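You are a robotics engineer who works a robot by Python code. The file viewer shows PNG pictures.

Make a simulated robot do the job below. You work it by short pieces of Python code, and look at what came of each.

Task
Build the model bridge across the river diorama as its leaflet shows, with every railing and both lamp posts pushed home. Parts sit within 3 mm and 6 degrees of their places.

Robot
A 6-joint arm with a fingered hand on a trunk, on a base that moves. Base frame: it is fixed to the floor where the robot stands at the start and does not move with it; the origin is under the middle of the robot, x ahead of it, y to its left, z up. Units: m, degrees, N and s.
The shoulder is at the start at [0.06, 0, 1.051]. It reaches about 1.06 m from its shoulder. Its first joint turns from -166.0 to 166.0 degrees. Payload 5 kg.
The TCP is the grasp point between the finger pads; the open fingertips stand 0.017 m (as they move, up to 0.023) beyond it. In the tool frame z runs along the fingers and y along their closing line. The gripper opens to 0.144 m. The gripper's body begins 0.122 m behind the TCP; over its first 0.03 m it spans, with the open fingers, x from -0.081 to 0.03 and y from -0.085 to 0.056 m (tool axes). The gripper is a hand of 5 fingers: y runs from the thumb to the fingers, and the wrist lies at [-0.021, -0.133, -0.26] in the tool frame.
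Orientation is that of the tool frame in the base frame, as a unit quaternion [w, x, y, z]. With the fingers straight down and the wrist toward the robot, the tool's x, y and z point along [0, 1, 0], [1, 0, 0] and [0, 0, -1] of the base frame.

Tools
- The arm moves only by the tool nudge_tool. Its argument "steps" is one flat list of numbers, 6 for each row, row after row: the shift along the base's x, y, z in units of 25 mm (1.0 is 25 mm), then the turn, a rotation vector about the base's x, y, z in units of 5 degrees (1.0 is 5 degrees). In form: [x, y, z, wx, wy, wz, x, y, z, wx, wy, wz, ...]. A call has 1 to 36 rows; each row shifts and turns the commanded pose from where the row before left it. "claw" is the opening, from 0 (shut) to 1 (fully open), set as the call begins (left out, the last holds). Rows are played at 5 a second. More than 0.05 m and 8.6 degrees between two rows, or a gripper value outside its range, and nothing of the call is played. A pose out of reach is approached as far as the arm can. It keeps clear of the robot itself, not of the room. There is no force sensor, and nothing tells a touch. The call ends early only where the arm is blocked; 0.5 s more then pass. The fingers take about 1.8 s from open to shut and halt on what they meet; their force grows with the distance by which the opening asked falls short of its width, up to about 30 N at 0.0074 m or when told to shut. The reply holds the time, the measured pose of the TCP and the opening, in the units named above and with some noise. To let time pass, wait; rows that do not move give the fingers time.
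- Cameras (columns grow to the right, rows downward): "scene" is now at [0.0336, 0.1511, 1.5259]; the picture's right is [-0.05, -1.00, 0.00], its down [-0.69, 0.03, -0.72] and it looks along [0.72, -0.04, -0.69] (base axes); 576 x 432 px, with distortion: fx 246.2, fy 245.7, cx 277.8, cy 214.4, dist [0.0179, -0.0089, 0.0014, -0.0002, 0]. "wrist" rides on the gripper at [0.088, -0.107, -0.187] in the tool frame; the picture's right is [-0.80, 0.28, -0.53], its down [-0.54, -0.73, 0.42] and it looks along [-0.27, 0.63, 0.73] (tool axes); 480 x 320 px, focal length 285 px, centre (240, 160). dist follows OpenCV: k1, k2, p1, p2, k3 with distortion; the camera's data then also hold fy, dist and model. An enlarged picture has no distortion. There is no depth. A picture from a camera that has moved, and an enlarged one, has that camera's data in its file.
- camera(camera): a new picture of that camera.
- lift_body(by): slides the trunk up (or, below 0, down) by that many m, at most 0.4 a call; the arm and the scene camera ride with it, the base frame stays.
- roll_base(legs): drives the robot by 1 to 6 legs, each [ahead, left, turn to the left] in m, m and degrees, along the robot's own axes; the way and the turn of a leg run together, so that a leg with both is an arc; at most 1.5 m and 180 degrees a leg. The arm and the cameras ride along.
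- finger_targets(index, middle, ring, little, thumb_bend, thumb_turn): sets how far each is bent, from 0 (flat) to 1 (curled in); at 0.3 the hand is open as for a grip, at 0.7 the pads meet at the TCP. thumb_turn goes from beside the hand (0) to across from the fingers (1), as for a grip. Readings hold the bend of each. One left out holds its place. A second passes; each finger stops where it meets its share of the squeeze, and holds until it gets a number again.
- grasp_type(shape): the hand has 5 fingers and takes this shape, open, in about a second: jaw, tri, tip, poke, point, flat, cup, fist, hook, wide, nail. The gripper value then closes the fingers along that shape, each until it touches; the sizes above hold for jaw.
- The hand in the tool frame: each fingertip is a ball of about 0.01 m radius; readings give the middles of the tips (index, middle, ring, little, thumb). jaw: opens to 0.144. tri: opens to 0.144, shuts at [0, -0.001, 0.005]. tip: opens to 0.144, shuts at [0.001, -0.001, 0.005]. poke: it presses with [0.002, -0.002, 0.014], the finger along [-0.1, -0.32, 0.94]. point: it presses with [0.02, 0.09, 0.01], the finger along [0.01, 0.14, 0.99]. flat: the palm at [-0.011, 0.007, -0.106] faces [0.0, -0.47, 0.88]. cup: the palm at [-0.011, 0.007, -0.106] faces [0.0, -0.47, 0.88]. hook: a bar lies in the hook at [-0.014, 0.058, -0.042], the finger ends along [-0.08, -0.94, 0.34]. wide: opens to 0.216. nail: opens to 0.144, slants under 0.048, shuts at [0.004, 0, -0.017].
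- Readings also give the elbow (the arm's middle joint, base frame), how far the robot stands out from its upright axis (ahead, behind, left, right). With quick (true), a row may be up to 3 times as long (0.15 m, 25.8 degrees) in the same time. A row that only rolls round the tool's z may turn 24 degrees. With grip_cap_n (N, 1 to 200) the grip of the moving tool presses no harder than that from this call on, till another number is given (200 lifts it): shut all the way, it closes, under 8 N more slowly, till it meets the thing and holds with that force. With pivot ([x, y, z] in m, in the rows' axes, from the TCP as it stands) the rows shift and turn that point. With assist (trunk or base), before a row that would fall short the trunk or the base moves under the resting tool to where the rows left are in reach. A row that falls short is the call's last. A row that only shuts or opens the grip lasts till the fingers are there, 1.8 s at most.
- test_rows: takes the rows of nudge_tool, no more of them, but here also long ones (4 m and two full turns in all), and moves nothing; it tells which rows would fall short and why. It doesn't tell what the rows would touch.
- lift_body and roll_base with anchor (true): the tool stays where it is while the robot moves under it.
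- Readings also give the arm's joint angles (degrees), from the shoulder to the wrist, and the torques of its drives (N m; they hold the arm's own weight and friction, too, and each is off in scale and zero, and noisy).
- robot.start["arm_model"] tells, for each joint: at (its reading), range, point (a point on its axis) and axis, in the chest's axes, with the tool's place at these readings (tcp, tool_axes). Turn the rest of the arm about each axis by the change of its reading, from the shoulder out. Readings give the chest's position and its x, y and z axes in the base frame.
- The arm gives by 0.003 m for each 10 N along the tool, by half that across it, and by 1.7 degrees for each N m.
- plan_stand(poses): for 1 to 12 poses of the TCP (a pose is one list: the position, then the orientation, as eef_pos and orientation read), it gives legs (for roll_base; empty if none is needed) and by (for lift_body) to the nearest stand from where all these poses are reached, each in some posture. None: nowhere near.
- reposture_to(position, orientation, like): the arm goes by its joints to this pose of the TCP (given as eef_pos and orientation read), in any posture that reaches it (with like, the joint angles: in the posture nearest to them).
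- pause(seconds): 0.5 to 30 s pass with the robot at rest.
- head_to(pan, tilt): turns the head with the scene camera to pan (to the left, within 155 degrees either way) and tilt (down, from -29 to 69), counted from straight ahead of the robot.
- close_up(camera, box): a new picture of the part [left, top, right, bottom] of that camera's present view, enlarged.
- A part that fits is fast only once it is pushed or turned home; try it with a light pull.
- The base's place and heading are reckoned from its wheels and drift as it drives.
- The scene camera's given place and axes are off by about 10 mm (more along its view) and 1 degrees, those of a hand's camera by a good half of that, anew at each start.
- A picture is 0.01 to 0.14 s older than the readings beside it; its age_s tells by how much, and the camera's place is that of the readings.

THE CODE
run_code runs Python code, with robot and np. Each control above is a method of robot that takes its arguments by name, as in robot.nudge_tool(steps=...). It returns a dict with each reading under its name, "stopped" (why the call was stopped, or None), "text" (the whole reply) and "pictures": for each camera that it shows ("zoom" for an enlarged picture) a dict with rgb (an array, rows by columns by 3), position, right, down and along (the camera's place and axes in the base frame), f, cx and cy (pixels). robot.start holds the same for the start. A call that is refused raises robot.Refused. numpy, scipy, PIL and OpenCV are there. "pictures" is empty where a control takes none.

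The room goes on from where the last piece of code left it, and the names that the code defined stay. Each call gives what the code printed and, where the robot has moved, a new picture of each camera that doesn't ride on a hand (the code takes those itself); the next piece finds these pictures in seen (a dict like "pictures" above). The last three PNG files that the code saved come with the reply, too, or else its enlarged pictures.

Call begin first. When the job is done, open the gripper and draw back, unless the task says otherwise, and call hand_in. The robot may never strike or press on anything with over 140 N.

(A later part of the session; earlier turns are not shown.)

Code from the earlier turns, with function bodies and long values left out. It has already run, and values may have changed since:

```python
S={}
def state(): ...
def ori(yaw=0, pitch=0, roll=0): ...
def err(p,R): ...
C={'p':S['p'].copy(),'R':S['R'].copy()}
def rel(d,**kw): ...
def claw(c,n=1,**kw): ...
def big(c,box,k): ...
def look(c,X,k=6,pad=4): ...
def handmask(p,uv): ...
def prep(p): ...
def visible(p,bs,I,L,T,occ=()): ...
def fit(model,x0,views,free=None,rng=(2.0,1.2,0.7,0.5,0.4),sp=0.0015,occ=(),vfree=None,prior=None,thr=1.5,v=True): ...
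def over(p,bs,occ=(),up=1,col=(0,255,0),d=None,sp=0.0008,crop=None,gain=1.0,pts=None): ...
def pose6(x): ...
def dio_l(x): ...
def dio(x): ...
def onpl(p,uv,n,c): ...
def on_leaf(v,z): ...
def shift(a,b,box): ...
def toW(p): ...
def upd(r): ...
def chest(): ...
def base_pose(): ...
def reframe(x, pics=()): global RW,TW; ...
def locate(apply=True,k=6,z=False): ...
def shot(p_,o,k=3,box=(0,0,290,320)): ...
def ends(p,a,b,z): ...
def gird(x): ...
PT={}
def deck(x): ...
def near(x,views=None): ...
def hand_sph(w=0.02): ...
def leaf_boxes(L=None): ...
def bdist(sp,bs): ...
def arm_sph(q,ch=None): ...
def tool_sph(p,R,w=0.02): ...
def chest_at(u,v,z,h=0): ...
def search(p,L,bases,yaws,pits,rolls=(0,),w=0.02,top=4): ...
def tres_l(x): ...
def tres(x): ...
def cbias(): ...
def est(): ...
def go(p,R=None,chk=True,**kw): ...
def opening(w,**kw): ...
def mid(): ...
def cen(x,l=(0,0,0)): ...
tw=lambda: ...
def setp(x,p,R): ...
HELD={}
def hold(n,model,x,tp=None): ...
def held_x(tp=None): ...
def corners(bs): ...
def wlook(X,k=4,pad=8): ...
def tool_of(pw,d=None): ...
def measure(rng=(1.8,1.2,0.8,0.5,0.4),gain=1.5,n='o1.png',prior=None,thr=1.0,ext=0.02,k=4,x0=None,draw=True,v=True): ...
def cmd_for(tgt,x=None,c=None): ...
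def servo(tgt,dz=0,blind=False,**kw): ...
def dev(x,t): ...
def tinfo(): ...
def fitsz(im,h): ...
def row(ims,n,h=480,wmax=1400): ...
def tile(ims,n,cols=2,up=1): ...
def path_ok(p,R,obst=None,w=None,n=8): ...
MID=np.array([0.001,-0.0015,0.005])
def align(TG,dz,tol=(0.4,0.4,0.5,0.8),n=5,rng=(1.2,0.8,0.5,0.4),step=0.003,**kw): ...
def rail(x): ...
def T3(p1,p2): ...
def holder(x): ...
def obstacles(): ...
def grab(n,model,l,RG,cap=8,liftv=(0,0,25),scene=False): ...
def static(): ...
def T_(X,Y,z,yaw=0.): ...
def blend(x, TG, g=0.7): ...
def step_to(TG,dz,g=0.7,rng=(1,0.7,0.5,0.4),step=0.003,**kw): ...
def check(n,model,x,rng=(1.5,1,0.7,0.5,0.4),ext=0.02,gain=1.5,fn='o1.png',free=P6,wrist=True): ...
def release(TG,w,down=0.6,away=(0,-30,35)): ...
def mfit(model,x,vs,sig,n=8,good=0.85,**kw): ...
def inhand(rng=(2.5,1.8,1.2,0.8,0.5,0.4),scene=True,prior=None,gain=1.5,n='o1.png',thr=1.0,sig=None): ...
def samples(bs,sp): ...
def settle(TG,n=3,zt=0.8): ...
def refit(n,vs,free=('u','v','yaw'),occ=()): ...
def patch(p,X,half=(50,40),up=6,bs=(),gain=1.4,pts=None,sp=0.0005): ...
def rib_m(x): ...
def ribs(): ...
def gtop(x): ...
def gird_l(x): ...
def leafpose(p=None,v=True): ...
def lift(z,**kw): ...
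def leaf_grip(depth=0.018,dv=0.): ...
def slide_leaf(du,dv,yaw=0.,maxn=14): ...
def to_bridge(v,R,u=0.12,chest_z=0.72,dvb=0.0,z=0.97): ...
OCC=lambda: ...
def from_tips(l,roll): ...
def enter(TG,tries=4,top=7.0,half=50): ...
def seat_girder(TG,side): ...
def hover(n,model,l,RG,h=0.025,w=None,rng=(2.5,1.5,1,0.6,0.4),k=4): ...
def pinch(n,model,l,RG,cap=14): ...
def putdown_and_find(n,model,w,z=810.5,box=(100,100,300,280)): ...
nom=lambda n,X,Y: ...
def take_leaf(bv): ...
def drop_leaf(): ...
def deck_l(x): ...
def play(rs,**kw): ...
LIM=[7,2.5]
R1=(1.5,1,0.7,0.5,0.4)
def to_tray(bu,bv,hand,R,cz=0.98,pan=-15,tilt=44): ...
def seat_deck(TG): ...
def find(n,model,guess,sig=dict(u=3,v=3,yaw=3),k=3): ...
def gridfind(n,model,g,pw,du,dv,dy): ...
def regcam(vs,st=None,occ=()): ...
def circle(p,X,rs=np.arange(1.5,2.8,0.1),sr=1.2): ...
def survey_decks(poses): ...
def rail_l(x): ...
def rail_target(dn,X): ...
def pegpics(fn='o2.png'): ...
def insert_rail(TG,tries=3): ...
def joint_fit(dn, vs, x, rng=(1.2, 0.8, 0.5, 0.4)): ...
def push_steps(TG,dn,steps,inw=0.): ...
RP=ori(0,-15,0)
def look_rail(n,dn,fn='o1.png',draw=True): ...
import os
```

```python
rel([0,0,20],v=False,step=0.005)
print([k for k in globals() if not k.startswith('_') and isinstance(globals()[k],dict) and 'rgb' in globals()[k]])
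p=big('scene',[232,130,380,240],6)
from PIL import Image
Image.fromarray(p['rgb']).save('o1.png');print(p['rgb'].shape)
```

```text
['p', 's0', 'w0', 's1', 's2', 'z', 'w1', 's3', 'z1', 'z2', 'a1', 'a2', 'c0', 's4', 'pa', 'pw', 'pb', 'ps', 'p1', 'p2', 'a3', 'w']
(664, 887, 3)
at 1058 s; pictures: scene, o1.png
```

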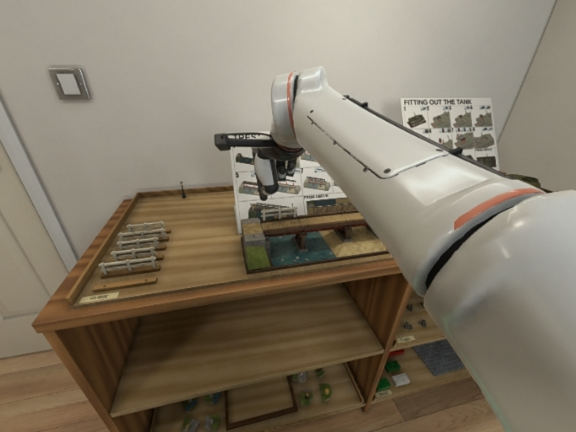

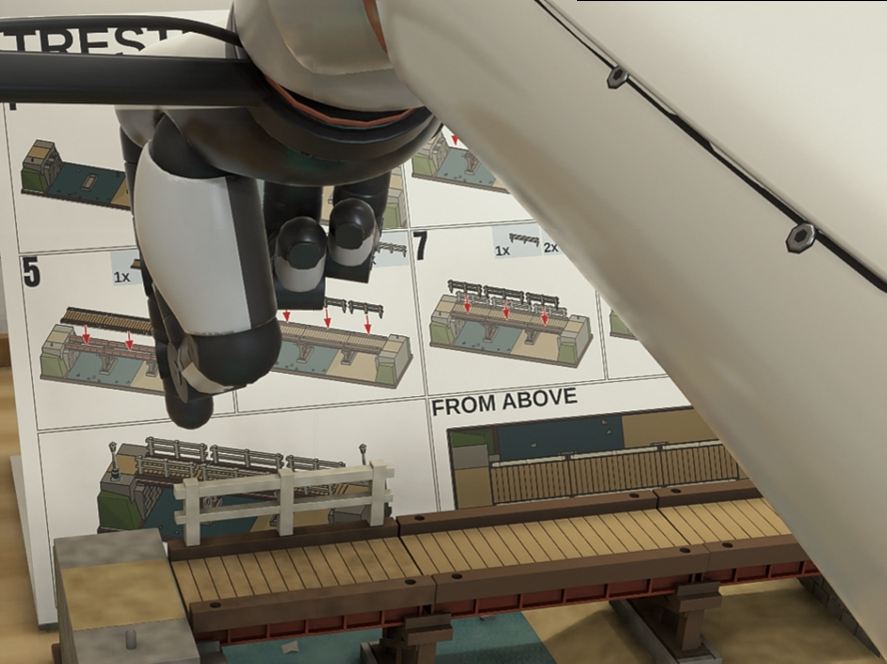

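```python
print({k:{a:round(b,2) for a,b in v.items()} for k,v in PT.items()})
tipc=np.array([0.0032,0.0011,0.0045])
top=cen(PT['r0'],(0,-41,29.4))
go(top+[0,0,0.010+0.012]-RP@tipc,RP,step=0.01)
go(top+[0,0,0.010+0.004]-RP@tipc,RP,step=0.004)
def look_rail(n,dn,fn='o1.png',draw=True,side=1):
    x=dict(dict(rx=0.,ry=0.),**PT[n]);cs=corners(rail(x)+deck(PT[dn]));pw=wlook(cs,4);ps=look('scene',np.r_[cs+[0,0.04,0],cs-[0,0.04,0.02]]);regcam([pw,ps]);HELD['n']=n
    e,dd=joint_fit(dn,[pw,ps],x);s=x['Sp']/2
    if draw: row([patch(pw,cen(x,(0,side*s,15)),(110,110),2),patch(ps,cen(x,(0,s,15)),(45,55),4),patch(ps,cen(x,(0,-s,15)),(45,55),4)],fn,400)
    look_rail.vs=(pw,ps);return e,dd,((tool_of(pw)[0]-C['p'])*1000).round(1)
print(look_rail('r0','dB',side=-1))
p_,R_=tool_of(look_rail.vs[0]);print((p_+R_@np.array(S['r']['fingertips'][0])-top)*1000,S['r']['fingertips'][0])
```

```text
{'g5': {'rx': 0.0, 'ry': 0.0, 'u': 705.25, 'v': -9.3, 'z': 870.25, 'yaw': 0.16, 'L': 100.0, 'W': 8.0, 'H': 14.0}, 'g1': {'rx': 0.0, 'ry': 0.0, 'u': 671.97, 'v': -123.15, 'z': 870.25, 'yaw': -0.06, 'L': 121.0, 'W': 8.0, 'H': 14.0}, 'g2': {'rx': 0.0, 'ry': 0.0, 'u': 671.68, 'v': -8.59, 'z': 870.25, 'yaw': 0.26, 'L': 100.0, 'W': 8.0, 'H': 14.0}, 'g3': {'rx': 0.0, 'ry': 0.0, 'u': 705.85, 'v': -123.04, 'z': 870.25, 'yaw': -0.09, 'L': 121.0, 'W': 8.0, 'H': 14.0}, 'g4': {'rx': 0.0, 'ry': 0.0, 'u': 705.46, 'v': -237.4, 'z': 870.25, 'yaw': -0.28, 'L': 100.0, 'W': 8.0, 'H': 14.0}, 'g6': {'rx': 0.0, 'ry': 0.0, 'u': 671.6, 'v': -237.37, 'z': 870.25, 'yaw': -0.25, 'L': 100.0, 'W': 8.0, 'H': 14.0}, 'dL': {'rx': 0.0, 'ry': 0.0, 'u': 689.19, 'v': -122.75, 'z': 878.8, 'yaw': -0.09, 'L': 122.5, 'W': 58.5, 'K': 7.85, 'T': 9.7, 'H': 15.5, 'U': 5.8}, 'dA': {'rx': 0.0, 'ry': 0.0, 'u': 688.75, 'v': -235.97, 'z': 878.8, 'yaw':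 -0.98, 'L': 101.5, 'W': 58.5, 'K': 7.85, 'T': 9.7, 'H': 15.5, 'U': 5.8}, 'dB': {'rx': 0.0, 'ry': 0.0, 'u': 688.62, 'v': -9.71, 'z': 878.8, 'yaw': 0.19, 'L': 101.5, 'W': 58.5, 'K': 7.85, 'T': 9.7, 'H': 15.5, 'U': 5.8}, 'tA': {'Fx': 28, 'Fy': 8, 'Fz': 7.7, 'Cx': 28, 'Cy': 10, 'Ct': 5.3, 'u': 688.82, 'v': -185.06, 'z': 833.64, 'yaw': 179.86, 'H': 36.33, 'ry': -0.02, 'rx': -0.07}, 'tB': {'rx': -0.12, 'ry': 0.71, 'Fx': 28, 'Fy': 8, 'Fz': 7.7, 'Cx': 28, 'Cy': 10, 'Ct': 5.3, 'u': 689.35, 'v': -60.53, 'z': 820.13, 'yaw': 180.04, 'H': 50}, 'r0': {'P': 5.78, 'H': 29.42, 'Rw': 4.72, 'Rh': 5.16, 'T1': 27.75, 'T2': 14.7, 'E': 6.98, 'u': np.float64(713.97), 'v': np.float64(-9.62), 'z': np.float64(894.8), 'yaw': 0.19, 'Sp': 82.0, 'Rh2': 4.1, 'rx': 0.0, 'ry': 0.0}, 'r1': {'P': 5.78, 'H': 29.42, 'Rw': 4.72, 'Rh': 5.16, 'T1': 27.75, 'T2': 14.7, 'E': 6.98, 'u': 678.3, 'v': 353.4, 'z': 819.08, 'yaw': 0.0, 'Sp': 103.0, 'Rh2': 4.1}, 'r2': {'P': 5.78, 'H': 29.42, 'Rw': 4.72, 'Rh': 5.16, 'T1': 27.75, 'T2': 14.7, 'E': 6.98, 'u': 720.3, 'v': 353.4, 'z': 819.08, 'yaw': 0.0, 'Sp': 82.0, 'Rh2': 4.1}, 'r3': {'P': 5.78, 'H': 29.42, 'Rw': 4.72, 'Rh': 5.16, 'T1': 27.75, 'T2': 14.7, 'E': 6.98, 'u': 762.3, 'v': 353.4, 'z': 819.08, 'yaw': 0.0, 'Sp': 82.0, 'Rh2': 4.1}, 'r4': {'P': 5.78, 'H': 29.42, 'Rw': 4.72, 'Rh': 5.16, 'T1': 27.75, 'T2': 14.7, 'E': 6.98, 'u': 804.3, 'v': 353.4, 'z': 819.08, 'yaw': 0.0, 'Sp': 103.0, 'Rh2': 4.1}, 'r5': {'P': 5.78, 'H': 29.42, 'Rw': 4.72, 'Rh': 5.16, 'T1': 27.75, 'T2': 14.7, 'E': 6.98, 'u': 846.3, 'v': 353.4, 'z': 819.08, 'yaw': 0.0, 'Sp': 82.0, 'Rh2': 4.1}}
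at [ 0.7119 -0.0551  0.9485] err [-0.4  2.1  0.3] [ 0.2 -0.1 -0. ] w 0.0003 q [10.5, -15.7, 0.0, 97.8, -3.2, 55.1, -29.2]
at [ 0.7116 -0.0552  0.9403] err [-0.1  2.3  0.5] [-0.2  0.3 -0. ] w 0.0003 q [10.6, -16.3, 0.0, 99.7, -1.8, 53.1, -29.2]
([array([25.19, 40.7 ,  0.74]), array([ 25.36, -41.3 ,   0.4 ])], {'u': 0.16, 'v': 0.11, 'z': 0.01, 'yaw': 0.23, 'ry': -0.11, 'rx': -0.19}, array([ 1.1, -1.7, -0.6]))
[ 0.3097 -1.2832 12.0652] [0.0026, 0.0007, 0.0043]
at 1061 s; pictures: scene, o1.png
```

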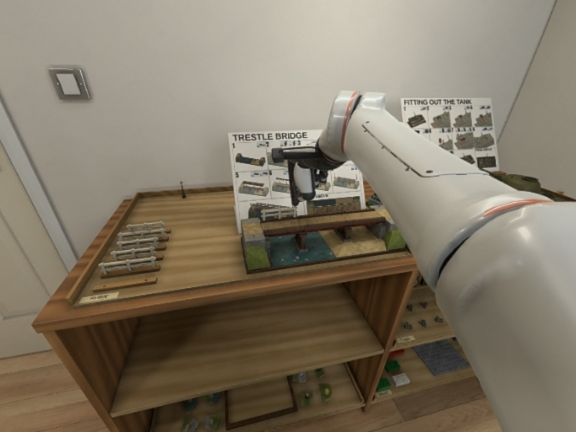

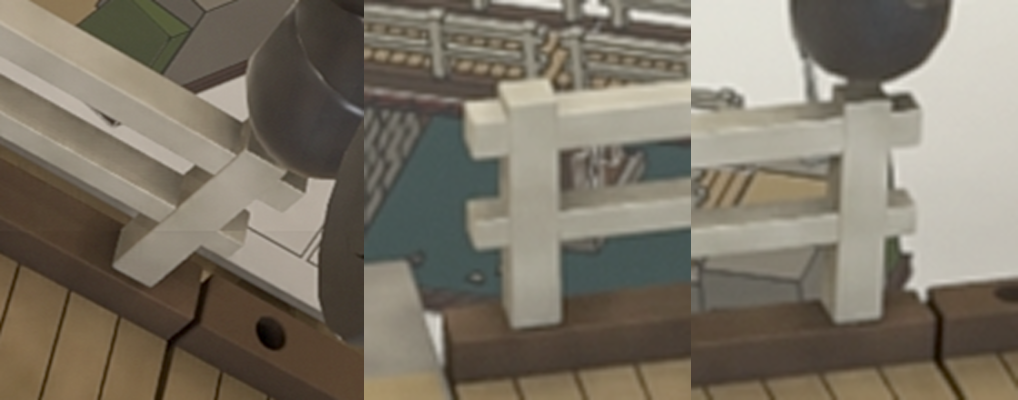

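```python
rel([-0.5,0.8,0],v=False,step=0.002)
for dz in (3,2,2):
    r=rel([-0.1*dz,0,-dz],v=False,step=0.002); print(look_rail('r0','dB',side=-1), r['joint torques'], r['bend'][0], r['fingertips'][0])
```

```text
([array([25.09, 40.72,  0.8 ]), array([ 25.31, -41.28,   0.4 ])], {'u': 0.13, 'v': 0.12, 'z': 0.25, 'yaw': 0.22, 'ry': 0.18, 'rx': -0.19}, array([ 2. , -1.9, -0.6])) [0.99, -18.49, 0.07, -16.08, 0.32, -2.58, -0.05] 0.71 [0.0026, 0.0007, 0.0043]
([array([25.13, 40.67,  0.34]), array([ 25.19, -41.33,  -0.04])], {'u': 0.32, 'v': 0.13, 'z': 0.41, 'yaw': 0.28, 'ry': -0.53, 'rx': -0.07}, array([ 1.6, -2. ,  1. ])) [0.67, -16.49, -0.18, -15.56, 0.25, -2.13, -0.06] 0.71 [0.0026, 0.0007, 0.0043]
([array([24.82, 40.78,  0.6 ]), array([ 25.08, -41.22,   0.25])], {'u': 0.24, 'v': 0.31, 'z': 0.47, 'yaw': 0.35, 'ry': -0.28, 'rx': 0.01}, array([ 1.8, -1.6,  2.2])) [0.02, -15.22, 0.09, -14.73, 0.28, -1.75, -0.12] 0.71 [0.0037, -0.0011, 0.0041]
at 1064 s; pictures: scene, o1.png
```

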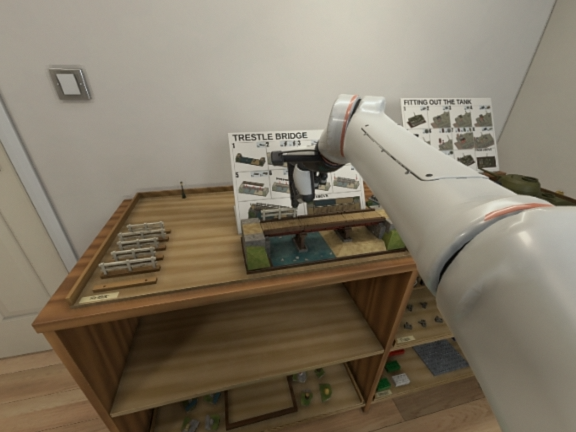

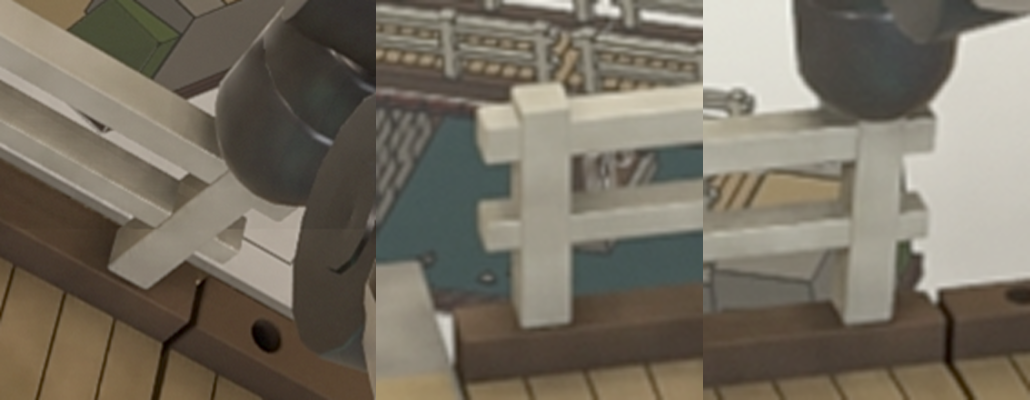

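```python
for dz in (2,2):
    r=rel([-0.1*dz,0,-dz],v=False,step=0.002); print(look_rail('r0','dB',side=-1), r['joint torques'], r['bend'][0], r['fingertips'][0])
```

```text
([array([25.5 , 40.46, -1.65]), array([ 25.45, -41.54,  -1.61])], {'u': -0.78, 'v': 0.51, 'z': 1.41, 'yaw': 0.51, 'ry': -0.58, 'rx': 0.19}, array([ 1.7, -1.4,  2.4])) [-0.49, -13.26, 0.45, -12.99, 0.17, -1.26, -0.01] 0.71 [0.0023, -0.0006, 0.0043]
([array([25.87, 40.71,  0.89]), array([ 26.28, -41.29,  -0.1 ])], {'u': -0.01, 'v': 0.38, 'z': -0.12, 'yaw': -0.03, 'ry': 0.93, 'rx': -0.05}, array([ 0.7, -1.3,  4.6])) [0.73, -13.71, 0.17, -12.29, -0.08, -1.06, -0.13] 0.68 [0.0024, 0.0081, 0.0057]
at 1066 s; pictures: scene, o1.png
```

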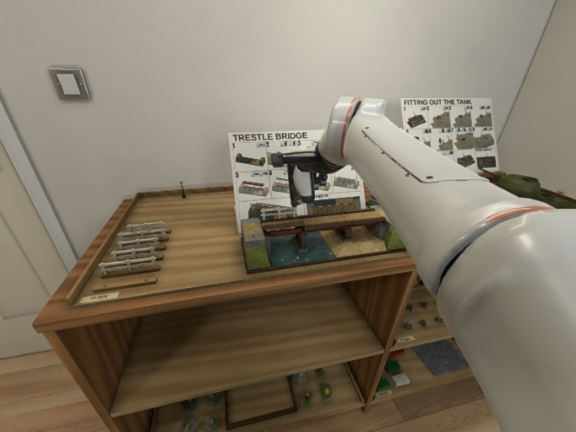

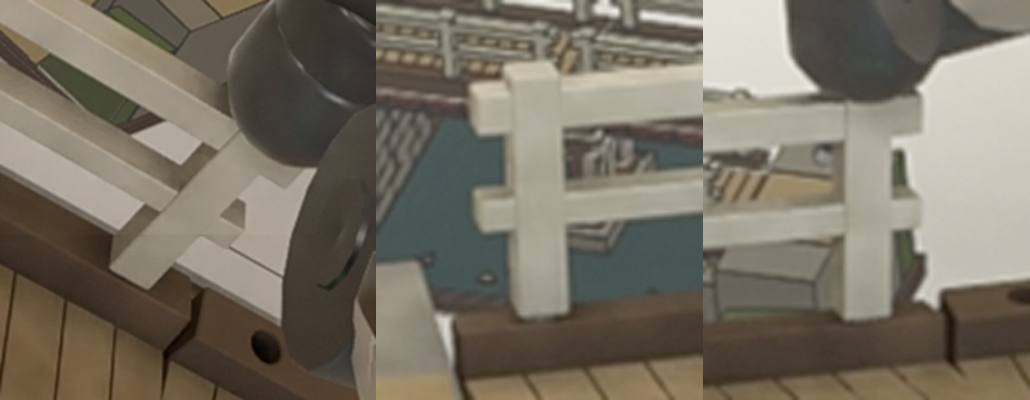

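```python
p0=look('scene',corners(rail(PT['r0'])+deck(PT['dB'])),6,pad=10)
for dz in (2,2,2,2,3,5):
    r=rel([0,0,dz],v=False,step=0.001); print(r['joint torques'], r['bend'][0], r['fingertips'][0])
p1=look('scene',corners(rail(PT['r0'])+deck(PT['dB'])),6,pad=10)
print(look_rail('r0','dB',side=-1))
row([p0['rgb'],p1['rgb']],'o2.png',430)
```

```text
[-0.28, -12.87, 0.48, -13.09, 0.19, -1.49, -0.01] 0.71 [0.0038, -0.0021, 0.0025]
[-0.02, -14.78, 0.5, -14.16, 0.24, -1.83, -0.01] 0.71 [0.0029, -0.0013, 0.0041]
[0.61, -16.09, -0.16, -14.97, 0.23, -2.38, 0.07] 0.7 [0.0016, 0.0047, 0.0058]
[0.23, -17.43, 0.62, -16.48, 0.55, -2.29, 0.09] 0.71 [0.0047, -0.0018, 0.0026]
[0.36, -18.05, 0.67, -17.21, 0.47, -2.61, 0.07] 0.71 [0.0043, -0.0002, 0.0032]
[-0.47, -18.3, 0.75, -17.55, 0.34, -2.59, 0.04] 0.71 [0.0035, 0.0013, 0.0042]
([array([25.19, 40.98,  0.65]), array([ 25.23, -41.02,   0.43])], {'u': 0.06, 'v': 0.38, 'z': 0.0, 'yaw': 0.09, 'ry': -0.14, 'rx': -0.11}, array([ 2.3, -2.6, -1. ]))
at 1072 s; pictures: scene, o1.png, o2.png
```

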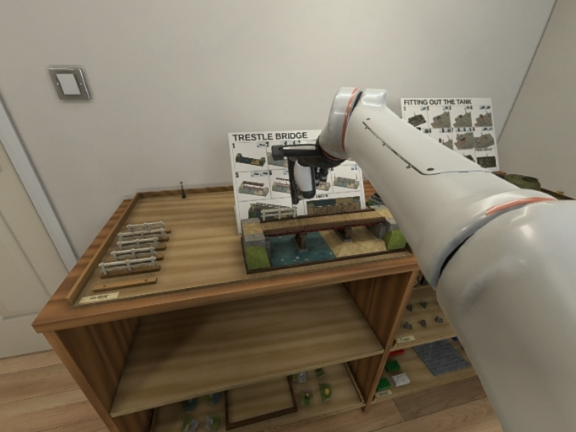

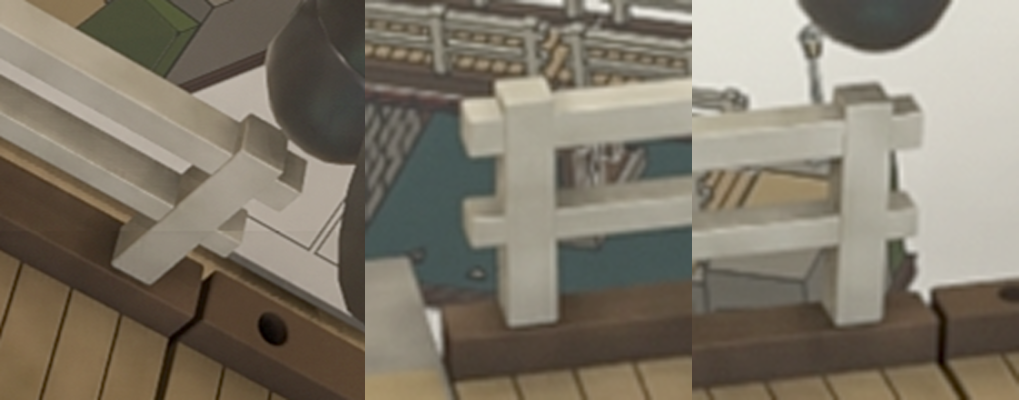

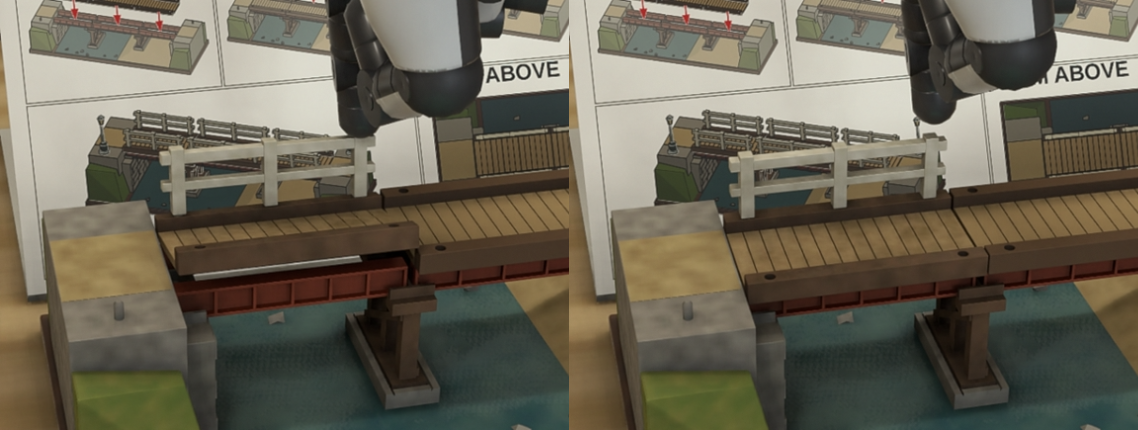

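```python
LIM[0]=7
rel([0,0,40],v=False,step=0.01)
upd(robot.grasp_type(shape='tip'));opening(0.013)
print(S['r']['fingertips'])
```

```text
[[0.0016, 0.0122, 0.0046], [-0.0121, -0.0048, -0.0676], [-0.0358, -0.0107, -0.0803], [-0.0503, -0.01, -0.0882], [0.0004, -0.0161, 0.0032]]
at 1077 s; pictures: scene
```

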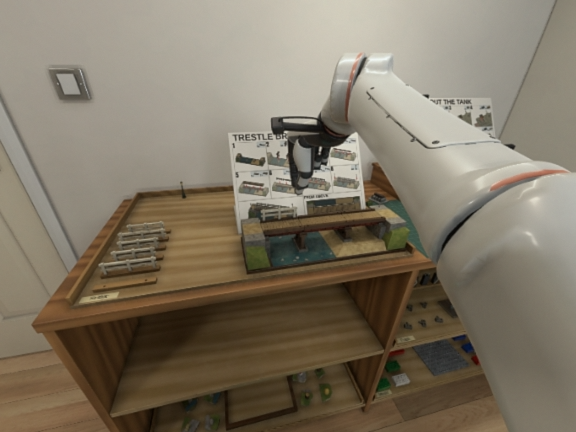

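```python
state();print(S['r']['grip_width'],S['r']['fingertips'],MID)
opening(0.025);opening(0.013);state();print(S['r']['grip_width'],tinfo())
RG=ori(-2,-6,0)
q=hover('r0',rail,(0,0,25),RG,h=0.026)
```

```text
0.0133 [[0.0014, 0.0176, 0.0061], [-0.0117, -0.0053, -0.0672], [-0.0355, -0.0103, -0.0784], [-0.0524, -0.0101, -0.0878], [0.0007, -0.0181, 0.0038]] [ 0.001  -0.0015  0.005 ]
0.01 ([1.2, 16.2, 6.2], [-0.2, -17.6, 4.4], array([-179.7,   -4.4,   87. ]))
hover r0 {'u': -0.4, 'v': 0.94, 'z': 0.0, 'yaw': 0.14, 'ry': 0.0, 'rx': 0.0} 0.96
at 1082 s; pictures: scene, o0.png
```

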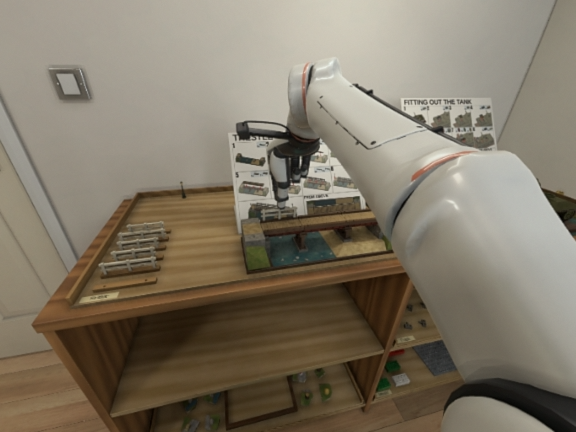

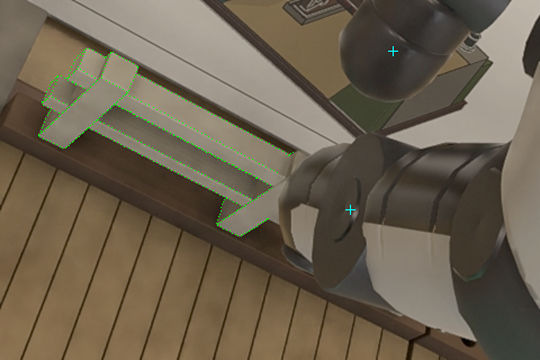

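```python
R0=dict(PT['r0'])
pinch('r0',rail,(0,0,25),RG,cap=8)
x=measure(v=False,rng=R1);print(joint_fit('dB',measure.vs,x))
for dz in (1.5,1.5):
    r=rel([0,0,dz],v=False,step=0.001);x=measure(v=False,rng=R1);print(joint_fit('dB',measure.vs,x),r['joint torques'])
pw,ps=measure.vs
row([patch(pw,cen(x,(0,41,8)),(110,110),2),patch(ps,cen(x,(0,41,8)),(45,55),4),patch(ps,cen(x,(0,-41,8)),(45,55),4)],'o2.png',400)
```

```text
width 0.0033 ([1.4, 11.6, 5.9], [-0.5, -12.0, 4.1])
([array([23.47, 41.74,  3.34]), array([ 22.87, -40.25,   3.23])], {'u': 0.36, 'v': 0.42, 'z': 0.24, 'yaw': -0.04, 'ry': -0.18, 'rx': -0.13})
([array([21.56, 42.74,  5.73]), array([ 20.93, -39.26,   5.1 ])], {'u': 0.62, 'v': 0.45, 'z': 0.19, 'yaw': -0.11, 'ry': -0.22, 'rx': -0.11}) [0.7, -21.31, -0.04, -16.68, 0.05, -2.76, 0.04]
([array([20.81, 42.73,  6.72]), array([ 20.23, -39.26,   6.19])], {'u': 0.58, 'v': 0.45, 'z': 0.23, 'yaw': -0.14, 'ry': -0.21, 'rx': -0.13}) [-0.63, -21.55, 0.09, -16.46, 0.0, -2.59, 0.07]
at 1087 s; pictures: scene, o1.png, o2.png
```

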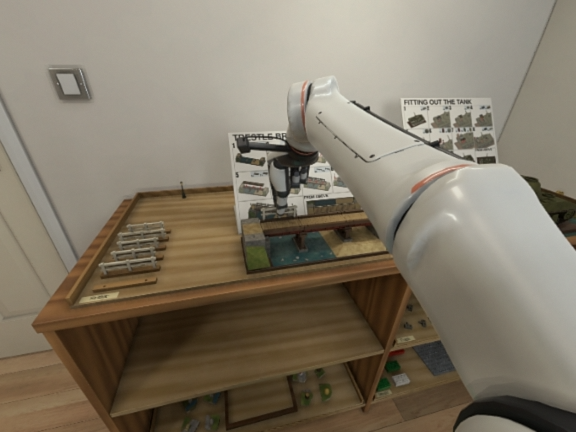

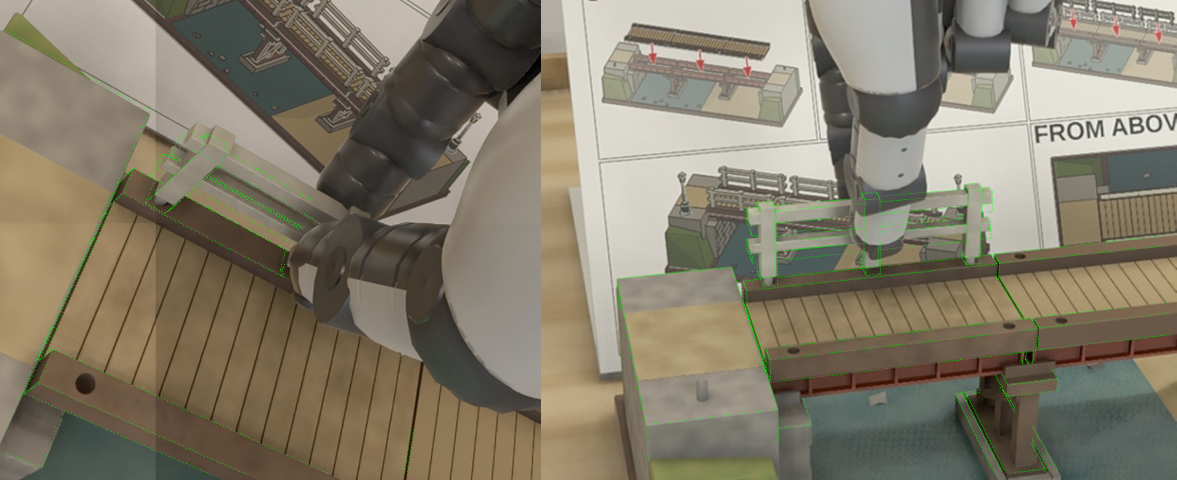

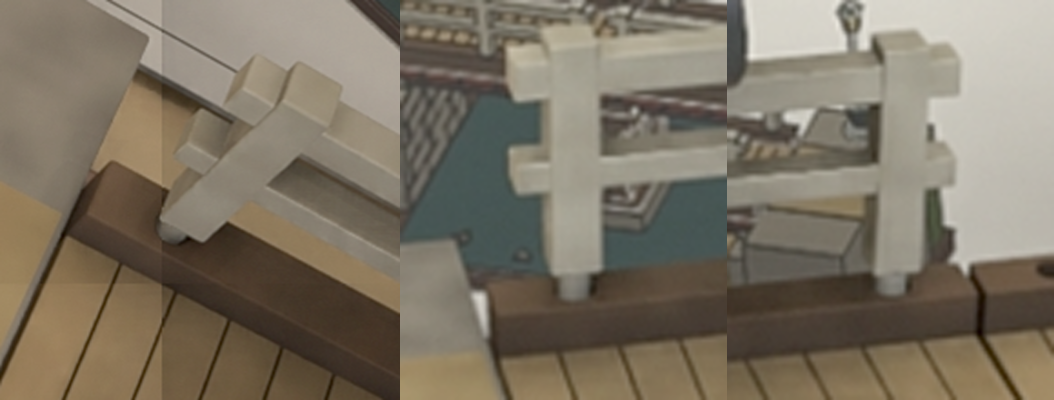

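```python
y=PT['dB'];TG=rail_target('dB',25.35)
x=measure(x0=dict(PT['r0'],**dict(TG,z=TG['z']+4.5,ry=3)),rng=(2.5,1.8,1.2,0.8,0.5,0.4));print(dev(x,TG),fit.q)
print(joint_fit('dB',measure.vs,x))
print(tinfo(), err(C['p'],C['R']))
```

```text
{'u': '714.23±0.23', 'v': '-9.39±0.09', 'z': '898.12±0.15', 'yaw': '0.38±0.23', 'ry': '1.92±0.41', 'rx': '0.72±0.14'} n 4421 inl 0.73
  cam corr [[-0.2, -1.2, -0.4], [0.2, -0.3, -0.2]] q 0.71 inhand [ 1.  -3.3 28. ] tool vis-cmd [ 1.5 -2.2 -0.9]
{'u': 0.26, 'v': 0.23, 'z': 3.82, 'yaw': 0.19, 'ry': 1.92, 'rx': 0.72} 0.7256276860438815
([array([25.82, 40.95,  3.79]), array([ 25.73, -41.05,   2.96])], {'u': 0.5, 'v': 0.47, 'z': 0.28, 'yaw': -0.12, 'ry': -0.15, 'rx': -0.09})
([1.4, 11.6, 5.9], [-0.5, -12.0, 4.1], array([-178.9,   -7.8,   87.7])) (array([-1.7006,  0.6455,  0.2217]), array([ 0.0082,  0.3704, -0.1364]))
at 1087 s; pictures: o1.png
```

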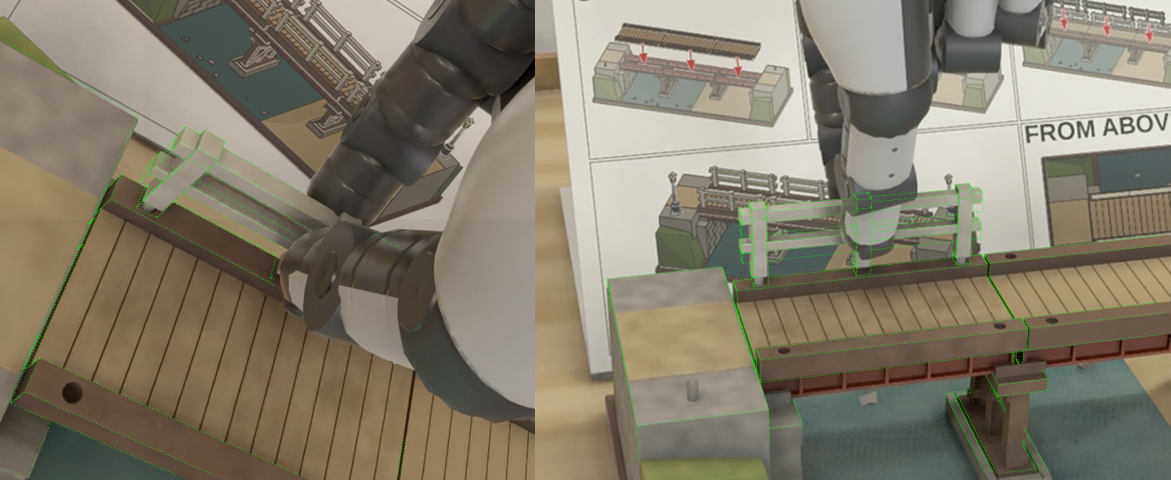

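```python
for ry in (5,8):
    x=measure(x0=dict(PT['r0'],**dict(TG,u=TG['u']+0.8,z=TG['z']+4.2,ry=ry)),rng=(1.8,1.2,0.8,0.5,0.4),v=False);print(dev(x,TG),fit.q)
print(joint_fit('dB',measure.vs,x))
```

```text
{'u': 0.31, 'v': 0.22, 'z': 3.74, 'yaw': 0.24, 'ry': 2.04, 'rx': 0.73} 0.7259528130671506
{'u': -0.21, 'v': 0.16, 'z': 3.5, 'yaw': 0.19, 'ry': 13.23, 'rx': 0.78} 0.6605704332680166
([array([25.53, 40.78,  3.13]), array([ 24.6 , -41.21,   2.17])], {'u': 0.52, 'v': 0.47, 'z': 0.27, 'yaw': -0.12, 'ry': -0.16, 'rx': -0.09})
at 1087 s; pictures: o1.png
```

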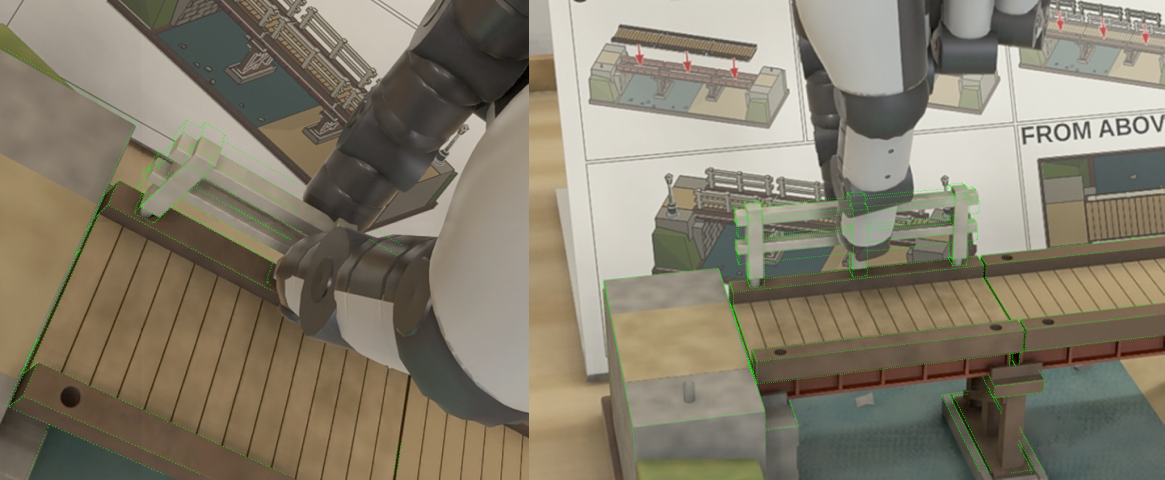

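```python
x=measure(x0=dict(PT['r0'],**dict(TG,u=TG['u']+0.3,z=TG['z']+3.8,ry=2,rx=0.7)),rng=R1,v=False)
refit('dB',measure.vs,occ=rail(measure.x));TG=rail_target('dB',25.35)
step_to(TG,1.8,g=0.8,rng=R1);step_to(TG,0.5,g=0.6,rng=R1)
r=claw(0,grip_cap_n=30);print(tinfo()[:2],r['joint torques'])
LIM[0]=14;LIM[1]=5
push_steps(TG,'dB',[1,1.5,1.5,1.5],inw=-0.25)
print(tinfo()[:2],S['r']['joint torques'])
```

```text
{'u': '689.24±0.06', 'v': '-9.28±0.04', 'yaw': '0.11±0.07'} n 3569 inl 0.77
1.8 {'u': 0.31, 'v': -0.02, 'z': 1.65, 'yaw': -0.02, 'ry': -0.12, 'rx': -0.89} ([1.4, 11.6, 5.9], [-0.5, -12.0, 4.1]) 0.75
0.5 {'u': 1.0, 'v': -0.54, 'z': 0.19, 'yaw': -0.1, 'ry': -1.58, 'rx': -0.04} ([1.4, 11.6, 5.9], [-0.5, -12.0, 4.1]) 0.75
([2.8, 10.7, 6.1], [1.2, -9.9, 3.0]) [0.29, -20.71, 0.97, -16.49, 0.01, -2.72, 0.05]
feet [25.06 40.78  0.59] [ 26.57 -41.2   -0.25] deck z,ry 0.32 1.14 give [ 1.6 -2.2 -0.3] J2,4 -20.84 -16.73
feet [24.93 40.86  0.75] [ 26.57 -41.12  -0.14] deck z,ry 0.66 1.5 give [ 2.  -2.5  0.6] J2,4 -18.49 -15.81
feet [25.06 41.03  0.61] [ 25.64 -40.97   0.49] deck z,ry 0.5 1.51 give [ 2.2 -2.1  2.1] J2,4 -17.1 -13.36
feet [24.83 40.84  0.76] [ 26.57 -41.14  -0.15] deck z,ry 0.93 2.0 give [ 2.6 -2.4  3.4] J2,4 -15.82 -12.29
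([2.8, 10.7, 6.1], [1.4, -10.2, 3.5]) [0.44, -15.82, 0.47, -12.29, -0.19, -1.63, -0.08]
at 1091 s; pictures: scene, o1.png
```

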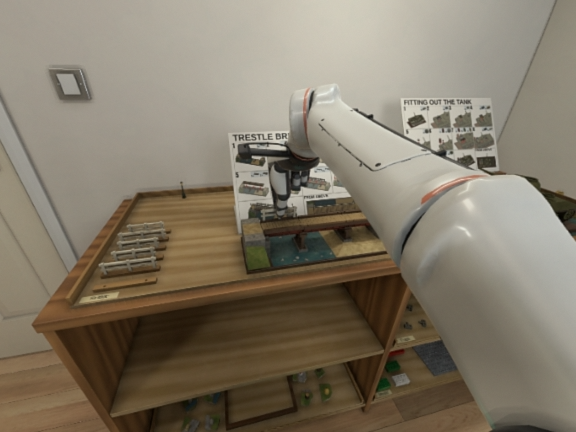

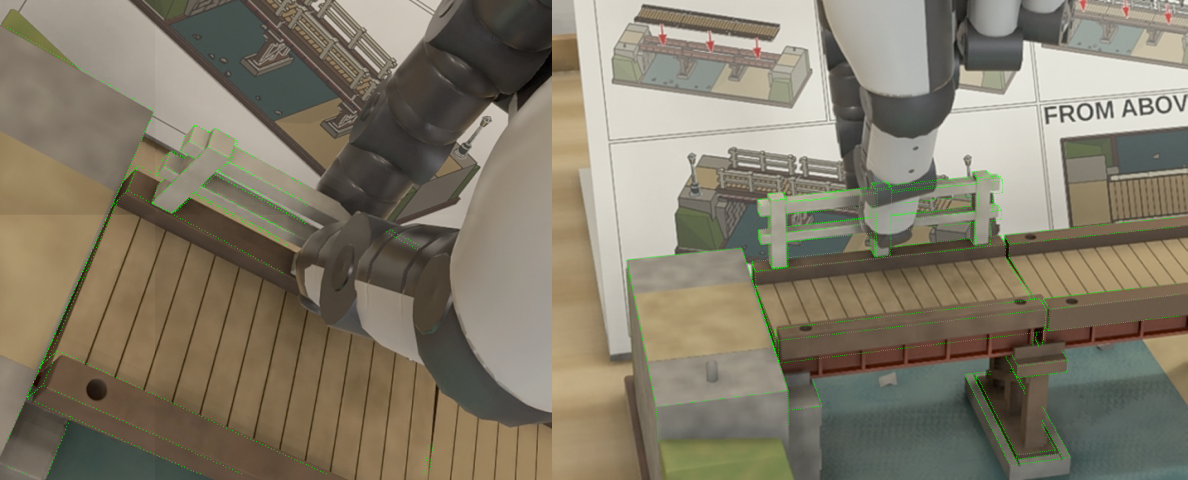

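```python
rel([-1.2,0,0],v=False,step=0.001)
push_steps(TG,'dB',[1.5,1.5],inw=-0.4)
print(tinfo()[:2],S['r']['joint torques'],dev(measure.x,TG))
```

```text
feet [21.54 41.04 -1.13] [ 24.   -40.92  -2.41] deck z,ry -0.04 0.12 give [ 0.6 -2.6  2.8] J2,4 -14.41 -11.12
feet [21.39 41.18 -0.93] [ 24.78 -40.73  -2.96] deck z,ry -0.06 0.0 give [ 0.9 -2.7  4.8] J2,4 -13.8 -10.45
([2.8, 10.7, 6.1], [0.9, -8.6, 3.3]) [0.25, -13.8, 0.66, -10.45, -0.07, -0.37, -0.23] {'u': -2.02, 'v': -0.1, 'z': -2.32, 'yaw': 1.93, 'ry': -1.15, 'rx': 0.38}
at 1092 s; pictures: scene, o1.png
```

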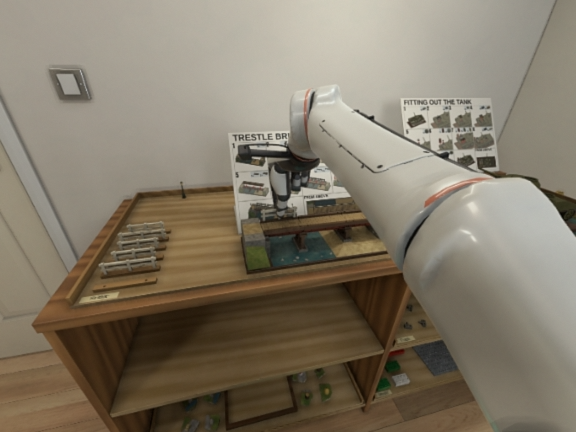

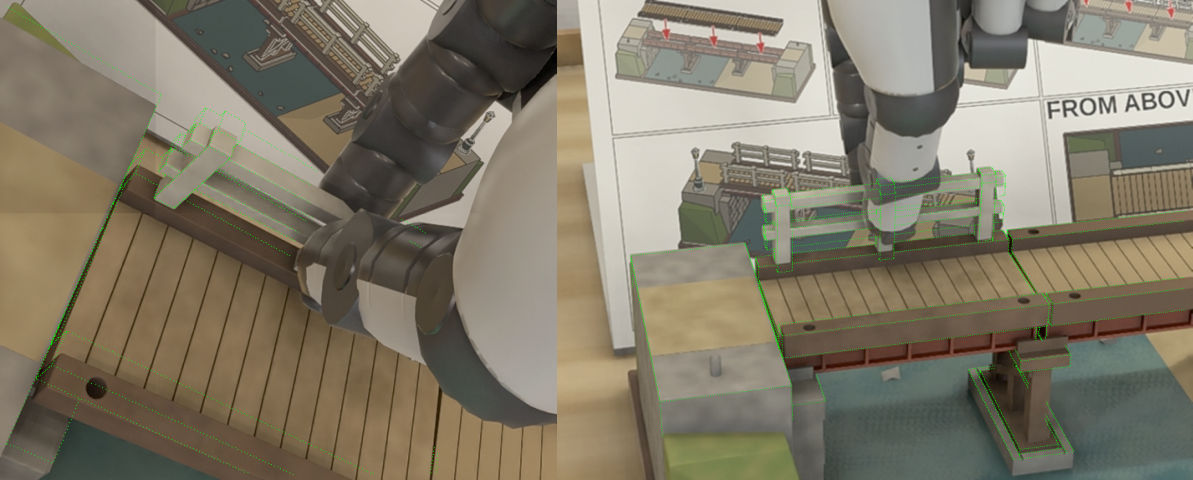

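```python
ims=[]
def sv(): return look('scene',corners(rail(dict(PT['r0'],**TG))+deck(PT['dB'])),6,pad=6)['rgb']
for dz in (1.5,1.5):
    r=rel([-0.3*dz,0,-dz],v=False,step=0.002);print(r['joint torques'],tinfo()[:2])
ims.append(sv())
rel([0.3*3+0.4*3+1.2+0.25*3,0,9],v=False,step=0.002);print(S['r']['joint torques'],tinfo()[:2])
ims.append(sv());row(ims,'o2.png',400)
```

```text
[0.19, -11.42, 0.62, -8.26, -0.22, 0.46, -0.19] ([2.8, 11.0, 6.6], [0.9, -8.6, 3.3])
[1.34, -9.73, 0.37, -7.01, -0.47, 0.59, -0.28] ([1.6, 10.8, 5.8], [-0.1, -9.1, 3.0])
[0.98, -18.43, -0.29, -15.45, -0.16, -2.29, 0.06] ([1.5, 10.9, 6.1], [0.2, -9.9, 2.4])
at 1094 s; pictures: scene, o2.png
```

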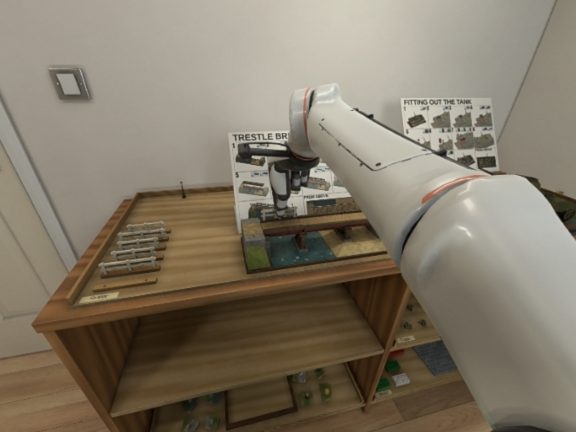

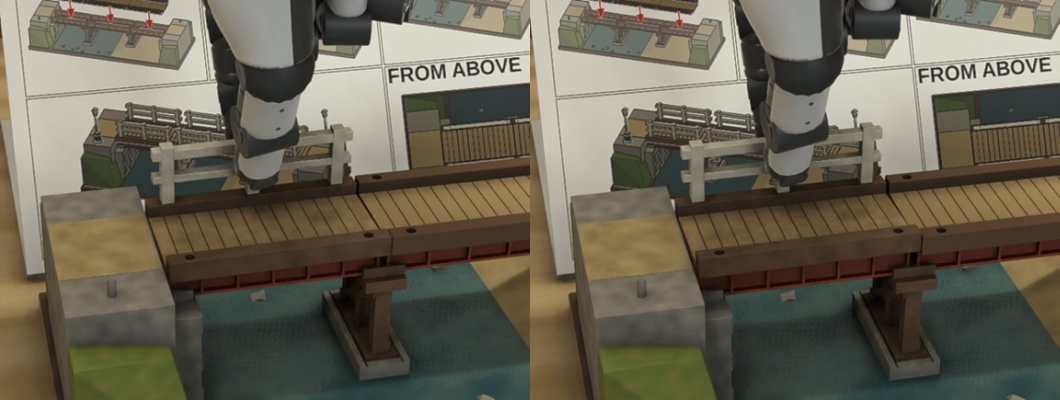

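```python
rel([0.5,0,2.0],v=False,step=0.001);claw(0,grip_cap_n=14)
x=measure(x0=dict(PT['r0'],**dict(TG,z=TG['z']+0.5)),rng=(1.8,1.2,0.8,0.5,0.4),v=False);print(dev(x,TG),fit.q,S['r']['joint torques']);print(joint_fit('dB',measure.vs,x))
rel([0,0,2.5],v=False,step=0.001)
x=measure(rng=(1.8,1.2,0.8,0.5,0.4),v=False);print(dev(x,TG),fit.q,S['r']['joint torques']);print(joint_fit('dB',measure.vs,x))
pw,ps=measure.vs
row([patch(pw,cen(x,(0,41,8)),(110,110),2),patch(ps,cen(x,(0,41,8)),(45,55),4),patch(ps,cen(x,(0,-41,8)),(45,55),4)],'o2.png',400)
```

```text
{'u': -1.16, 'v': 0.21, 'z': 1.81, 'yaw': 0.65, 'ry': -0.69, 'rx': 0.36} 0.7087765957446809 [0.17, -21.03, 0.44, -16.7, 0.06, -3.0, 0.0]
([array([24.5 , 40.99,  1.58]), array([ 25.39, -41.  ,   0.91])], {'u': 1.47, 'v': -0.19, 'z': -0.67, 'yaw': -0.25, 'ry': -0.24, 'rx': -0.22})
{'u': 0.05, 'v': -0.05, 'z': 7.0, 'yaw': -0.65, 'ry': -3.65, 'rx': 0.27} 0.5751178980462609 [0.36, -20.9, 0.33, -16.36, 0.04, -2.78, 0.03]
([array([24.68, 41.3 ,  8.52]), array([ 24.94, -40.69,   7.41])], {'u': -1.77, 'v': 0.14, 'z': 0.9, 'yaw': -0.5, 'ry': 1.98, 'rx': -0.39})
at 1097 s; pictures: scene, o1.png, o2.png
```

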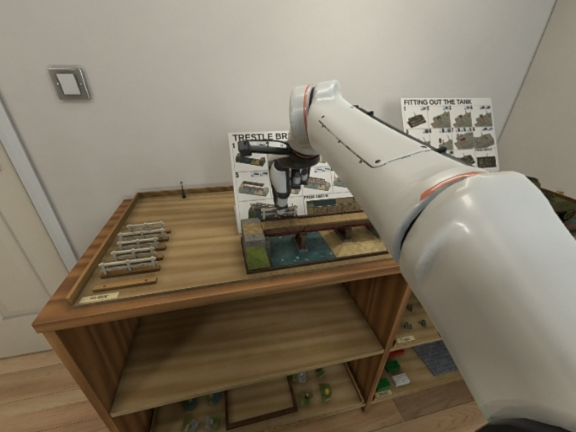

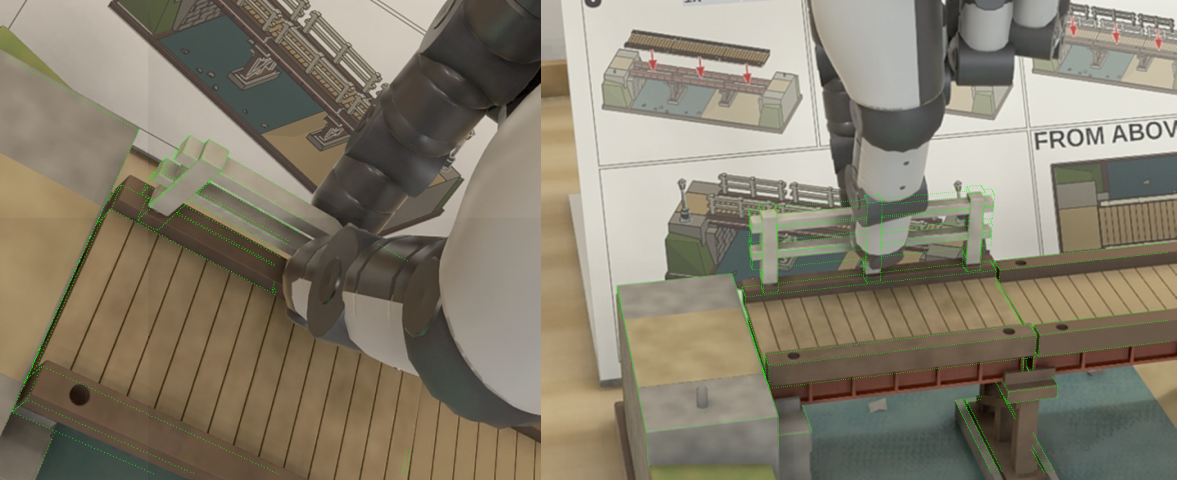

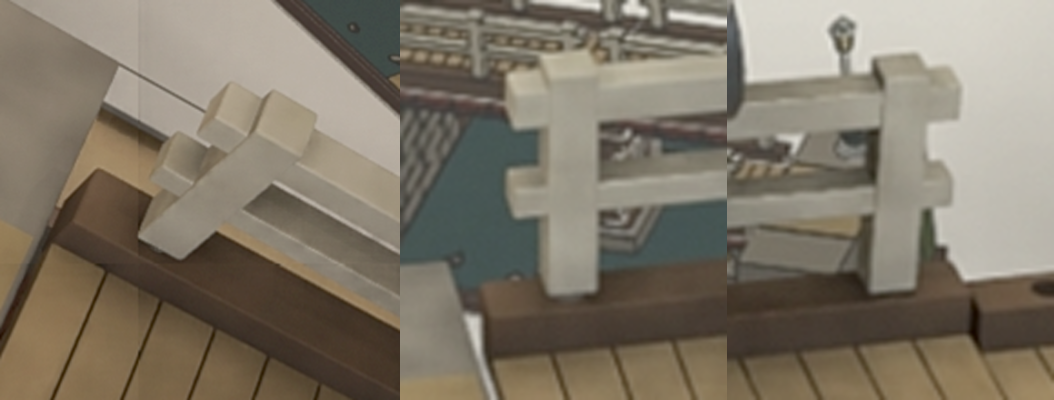

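```python
pw0,ps0=measure.vs
rel([0,0,-4.5],v=False,step=0.001);print(S['r']['joint torques'])
rel([0,0,-0.7],v=False,step=0.001);print(S['r']['joint torques'])
opening(0.013);print(tinfo()[:2])
PT['r0']=dict(PT['r0'],**dict(TG,z=TG['z']+0.5))
print(look_rail('r0','dB'))
pw,ps=look_rail.vs
row([over(pw,rail(PT['r0'])+deck(PT['dB']),gain=1.4,pts=tw())],'o2.png',400)
```

```text
[0.1, -18.48, 0.78, -15.61, -0.06, -2.39, 0.0]
[0.73, -18.45, 0.02, -14.69, -0.16, -2.24, -0.07]
([1.3, 16.1, 5.2], [0.4, -17.8, 4.4])
([array([25.81, 40.62,  0.57]), array([ 25.88, -41.38,   0.28])], {'u': -0.16, 'v': -0.09, 'z': -0.01, 'yaw': -0.08, 'ry': -0.13, 'rx': -0.16}, array([ 2.4, -2.8, -0.8]))
at 1100 s; pictures: scene, o1.png, o2.png
```

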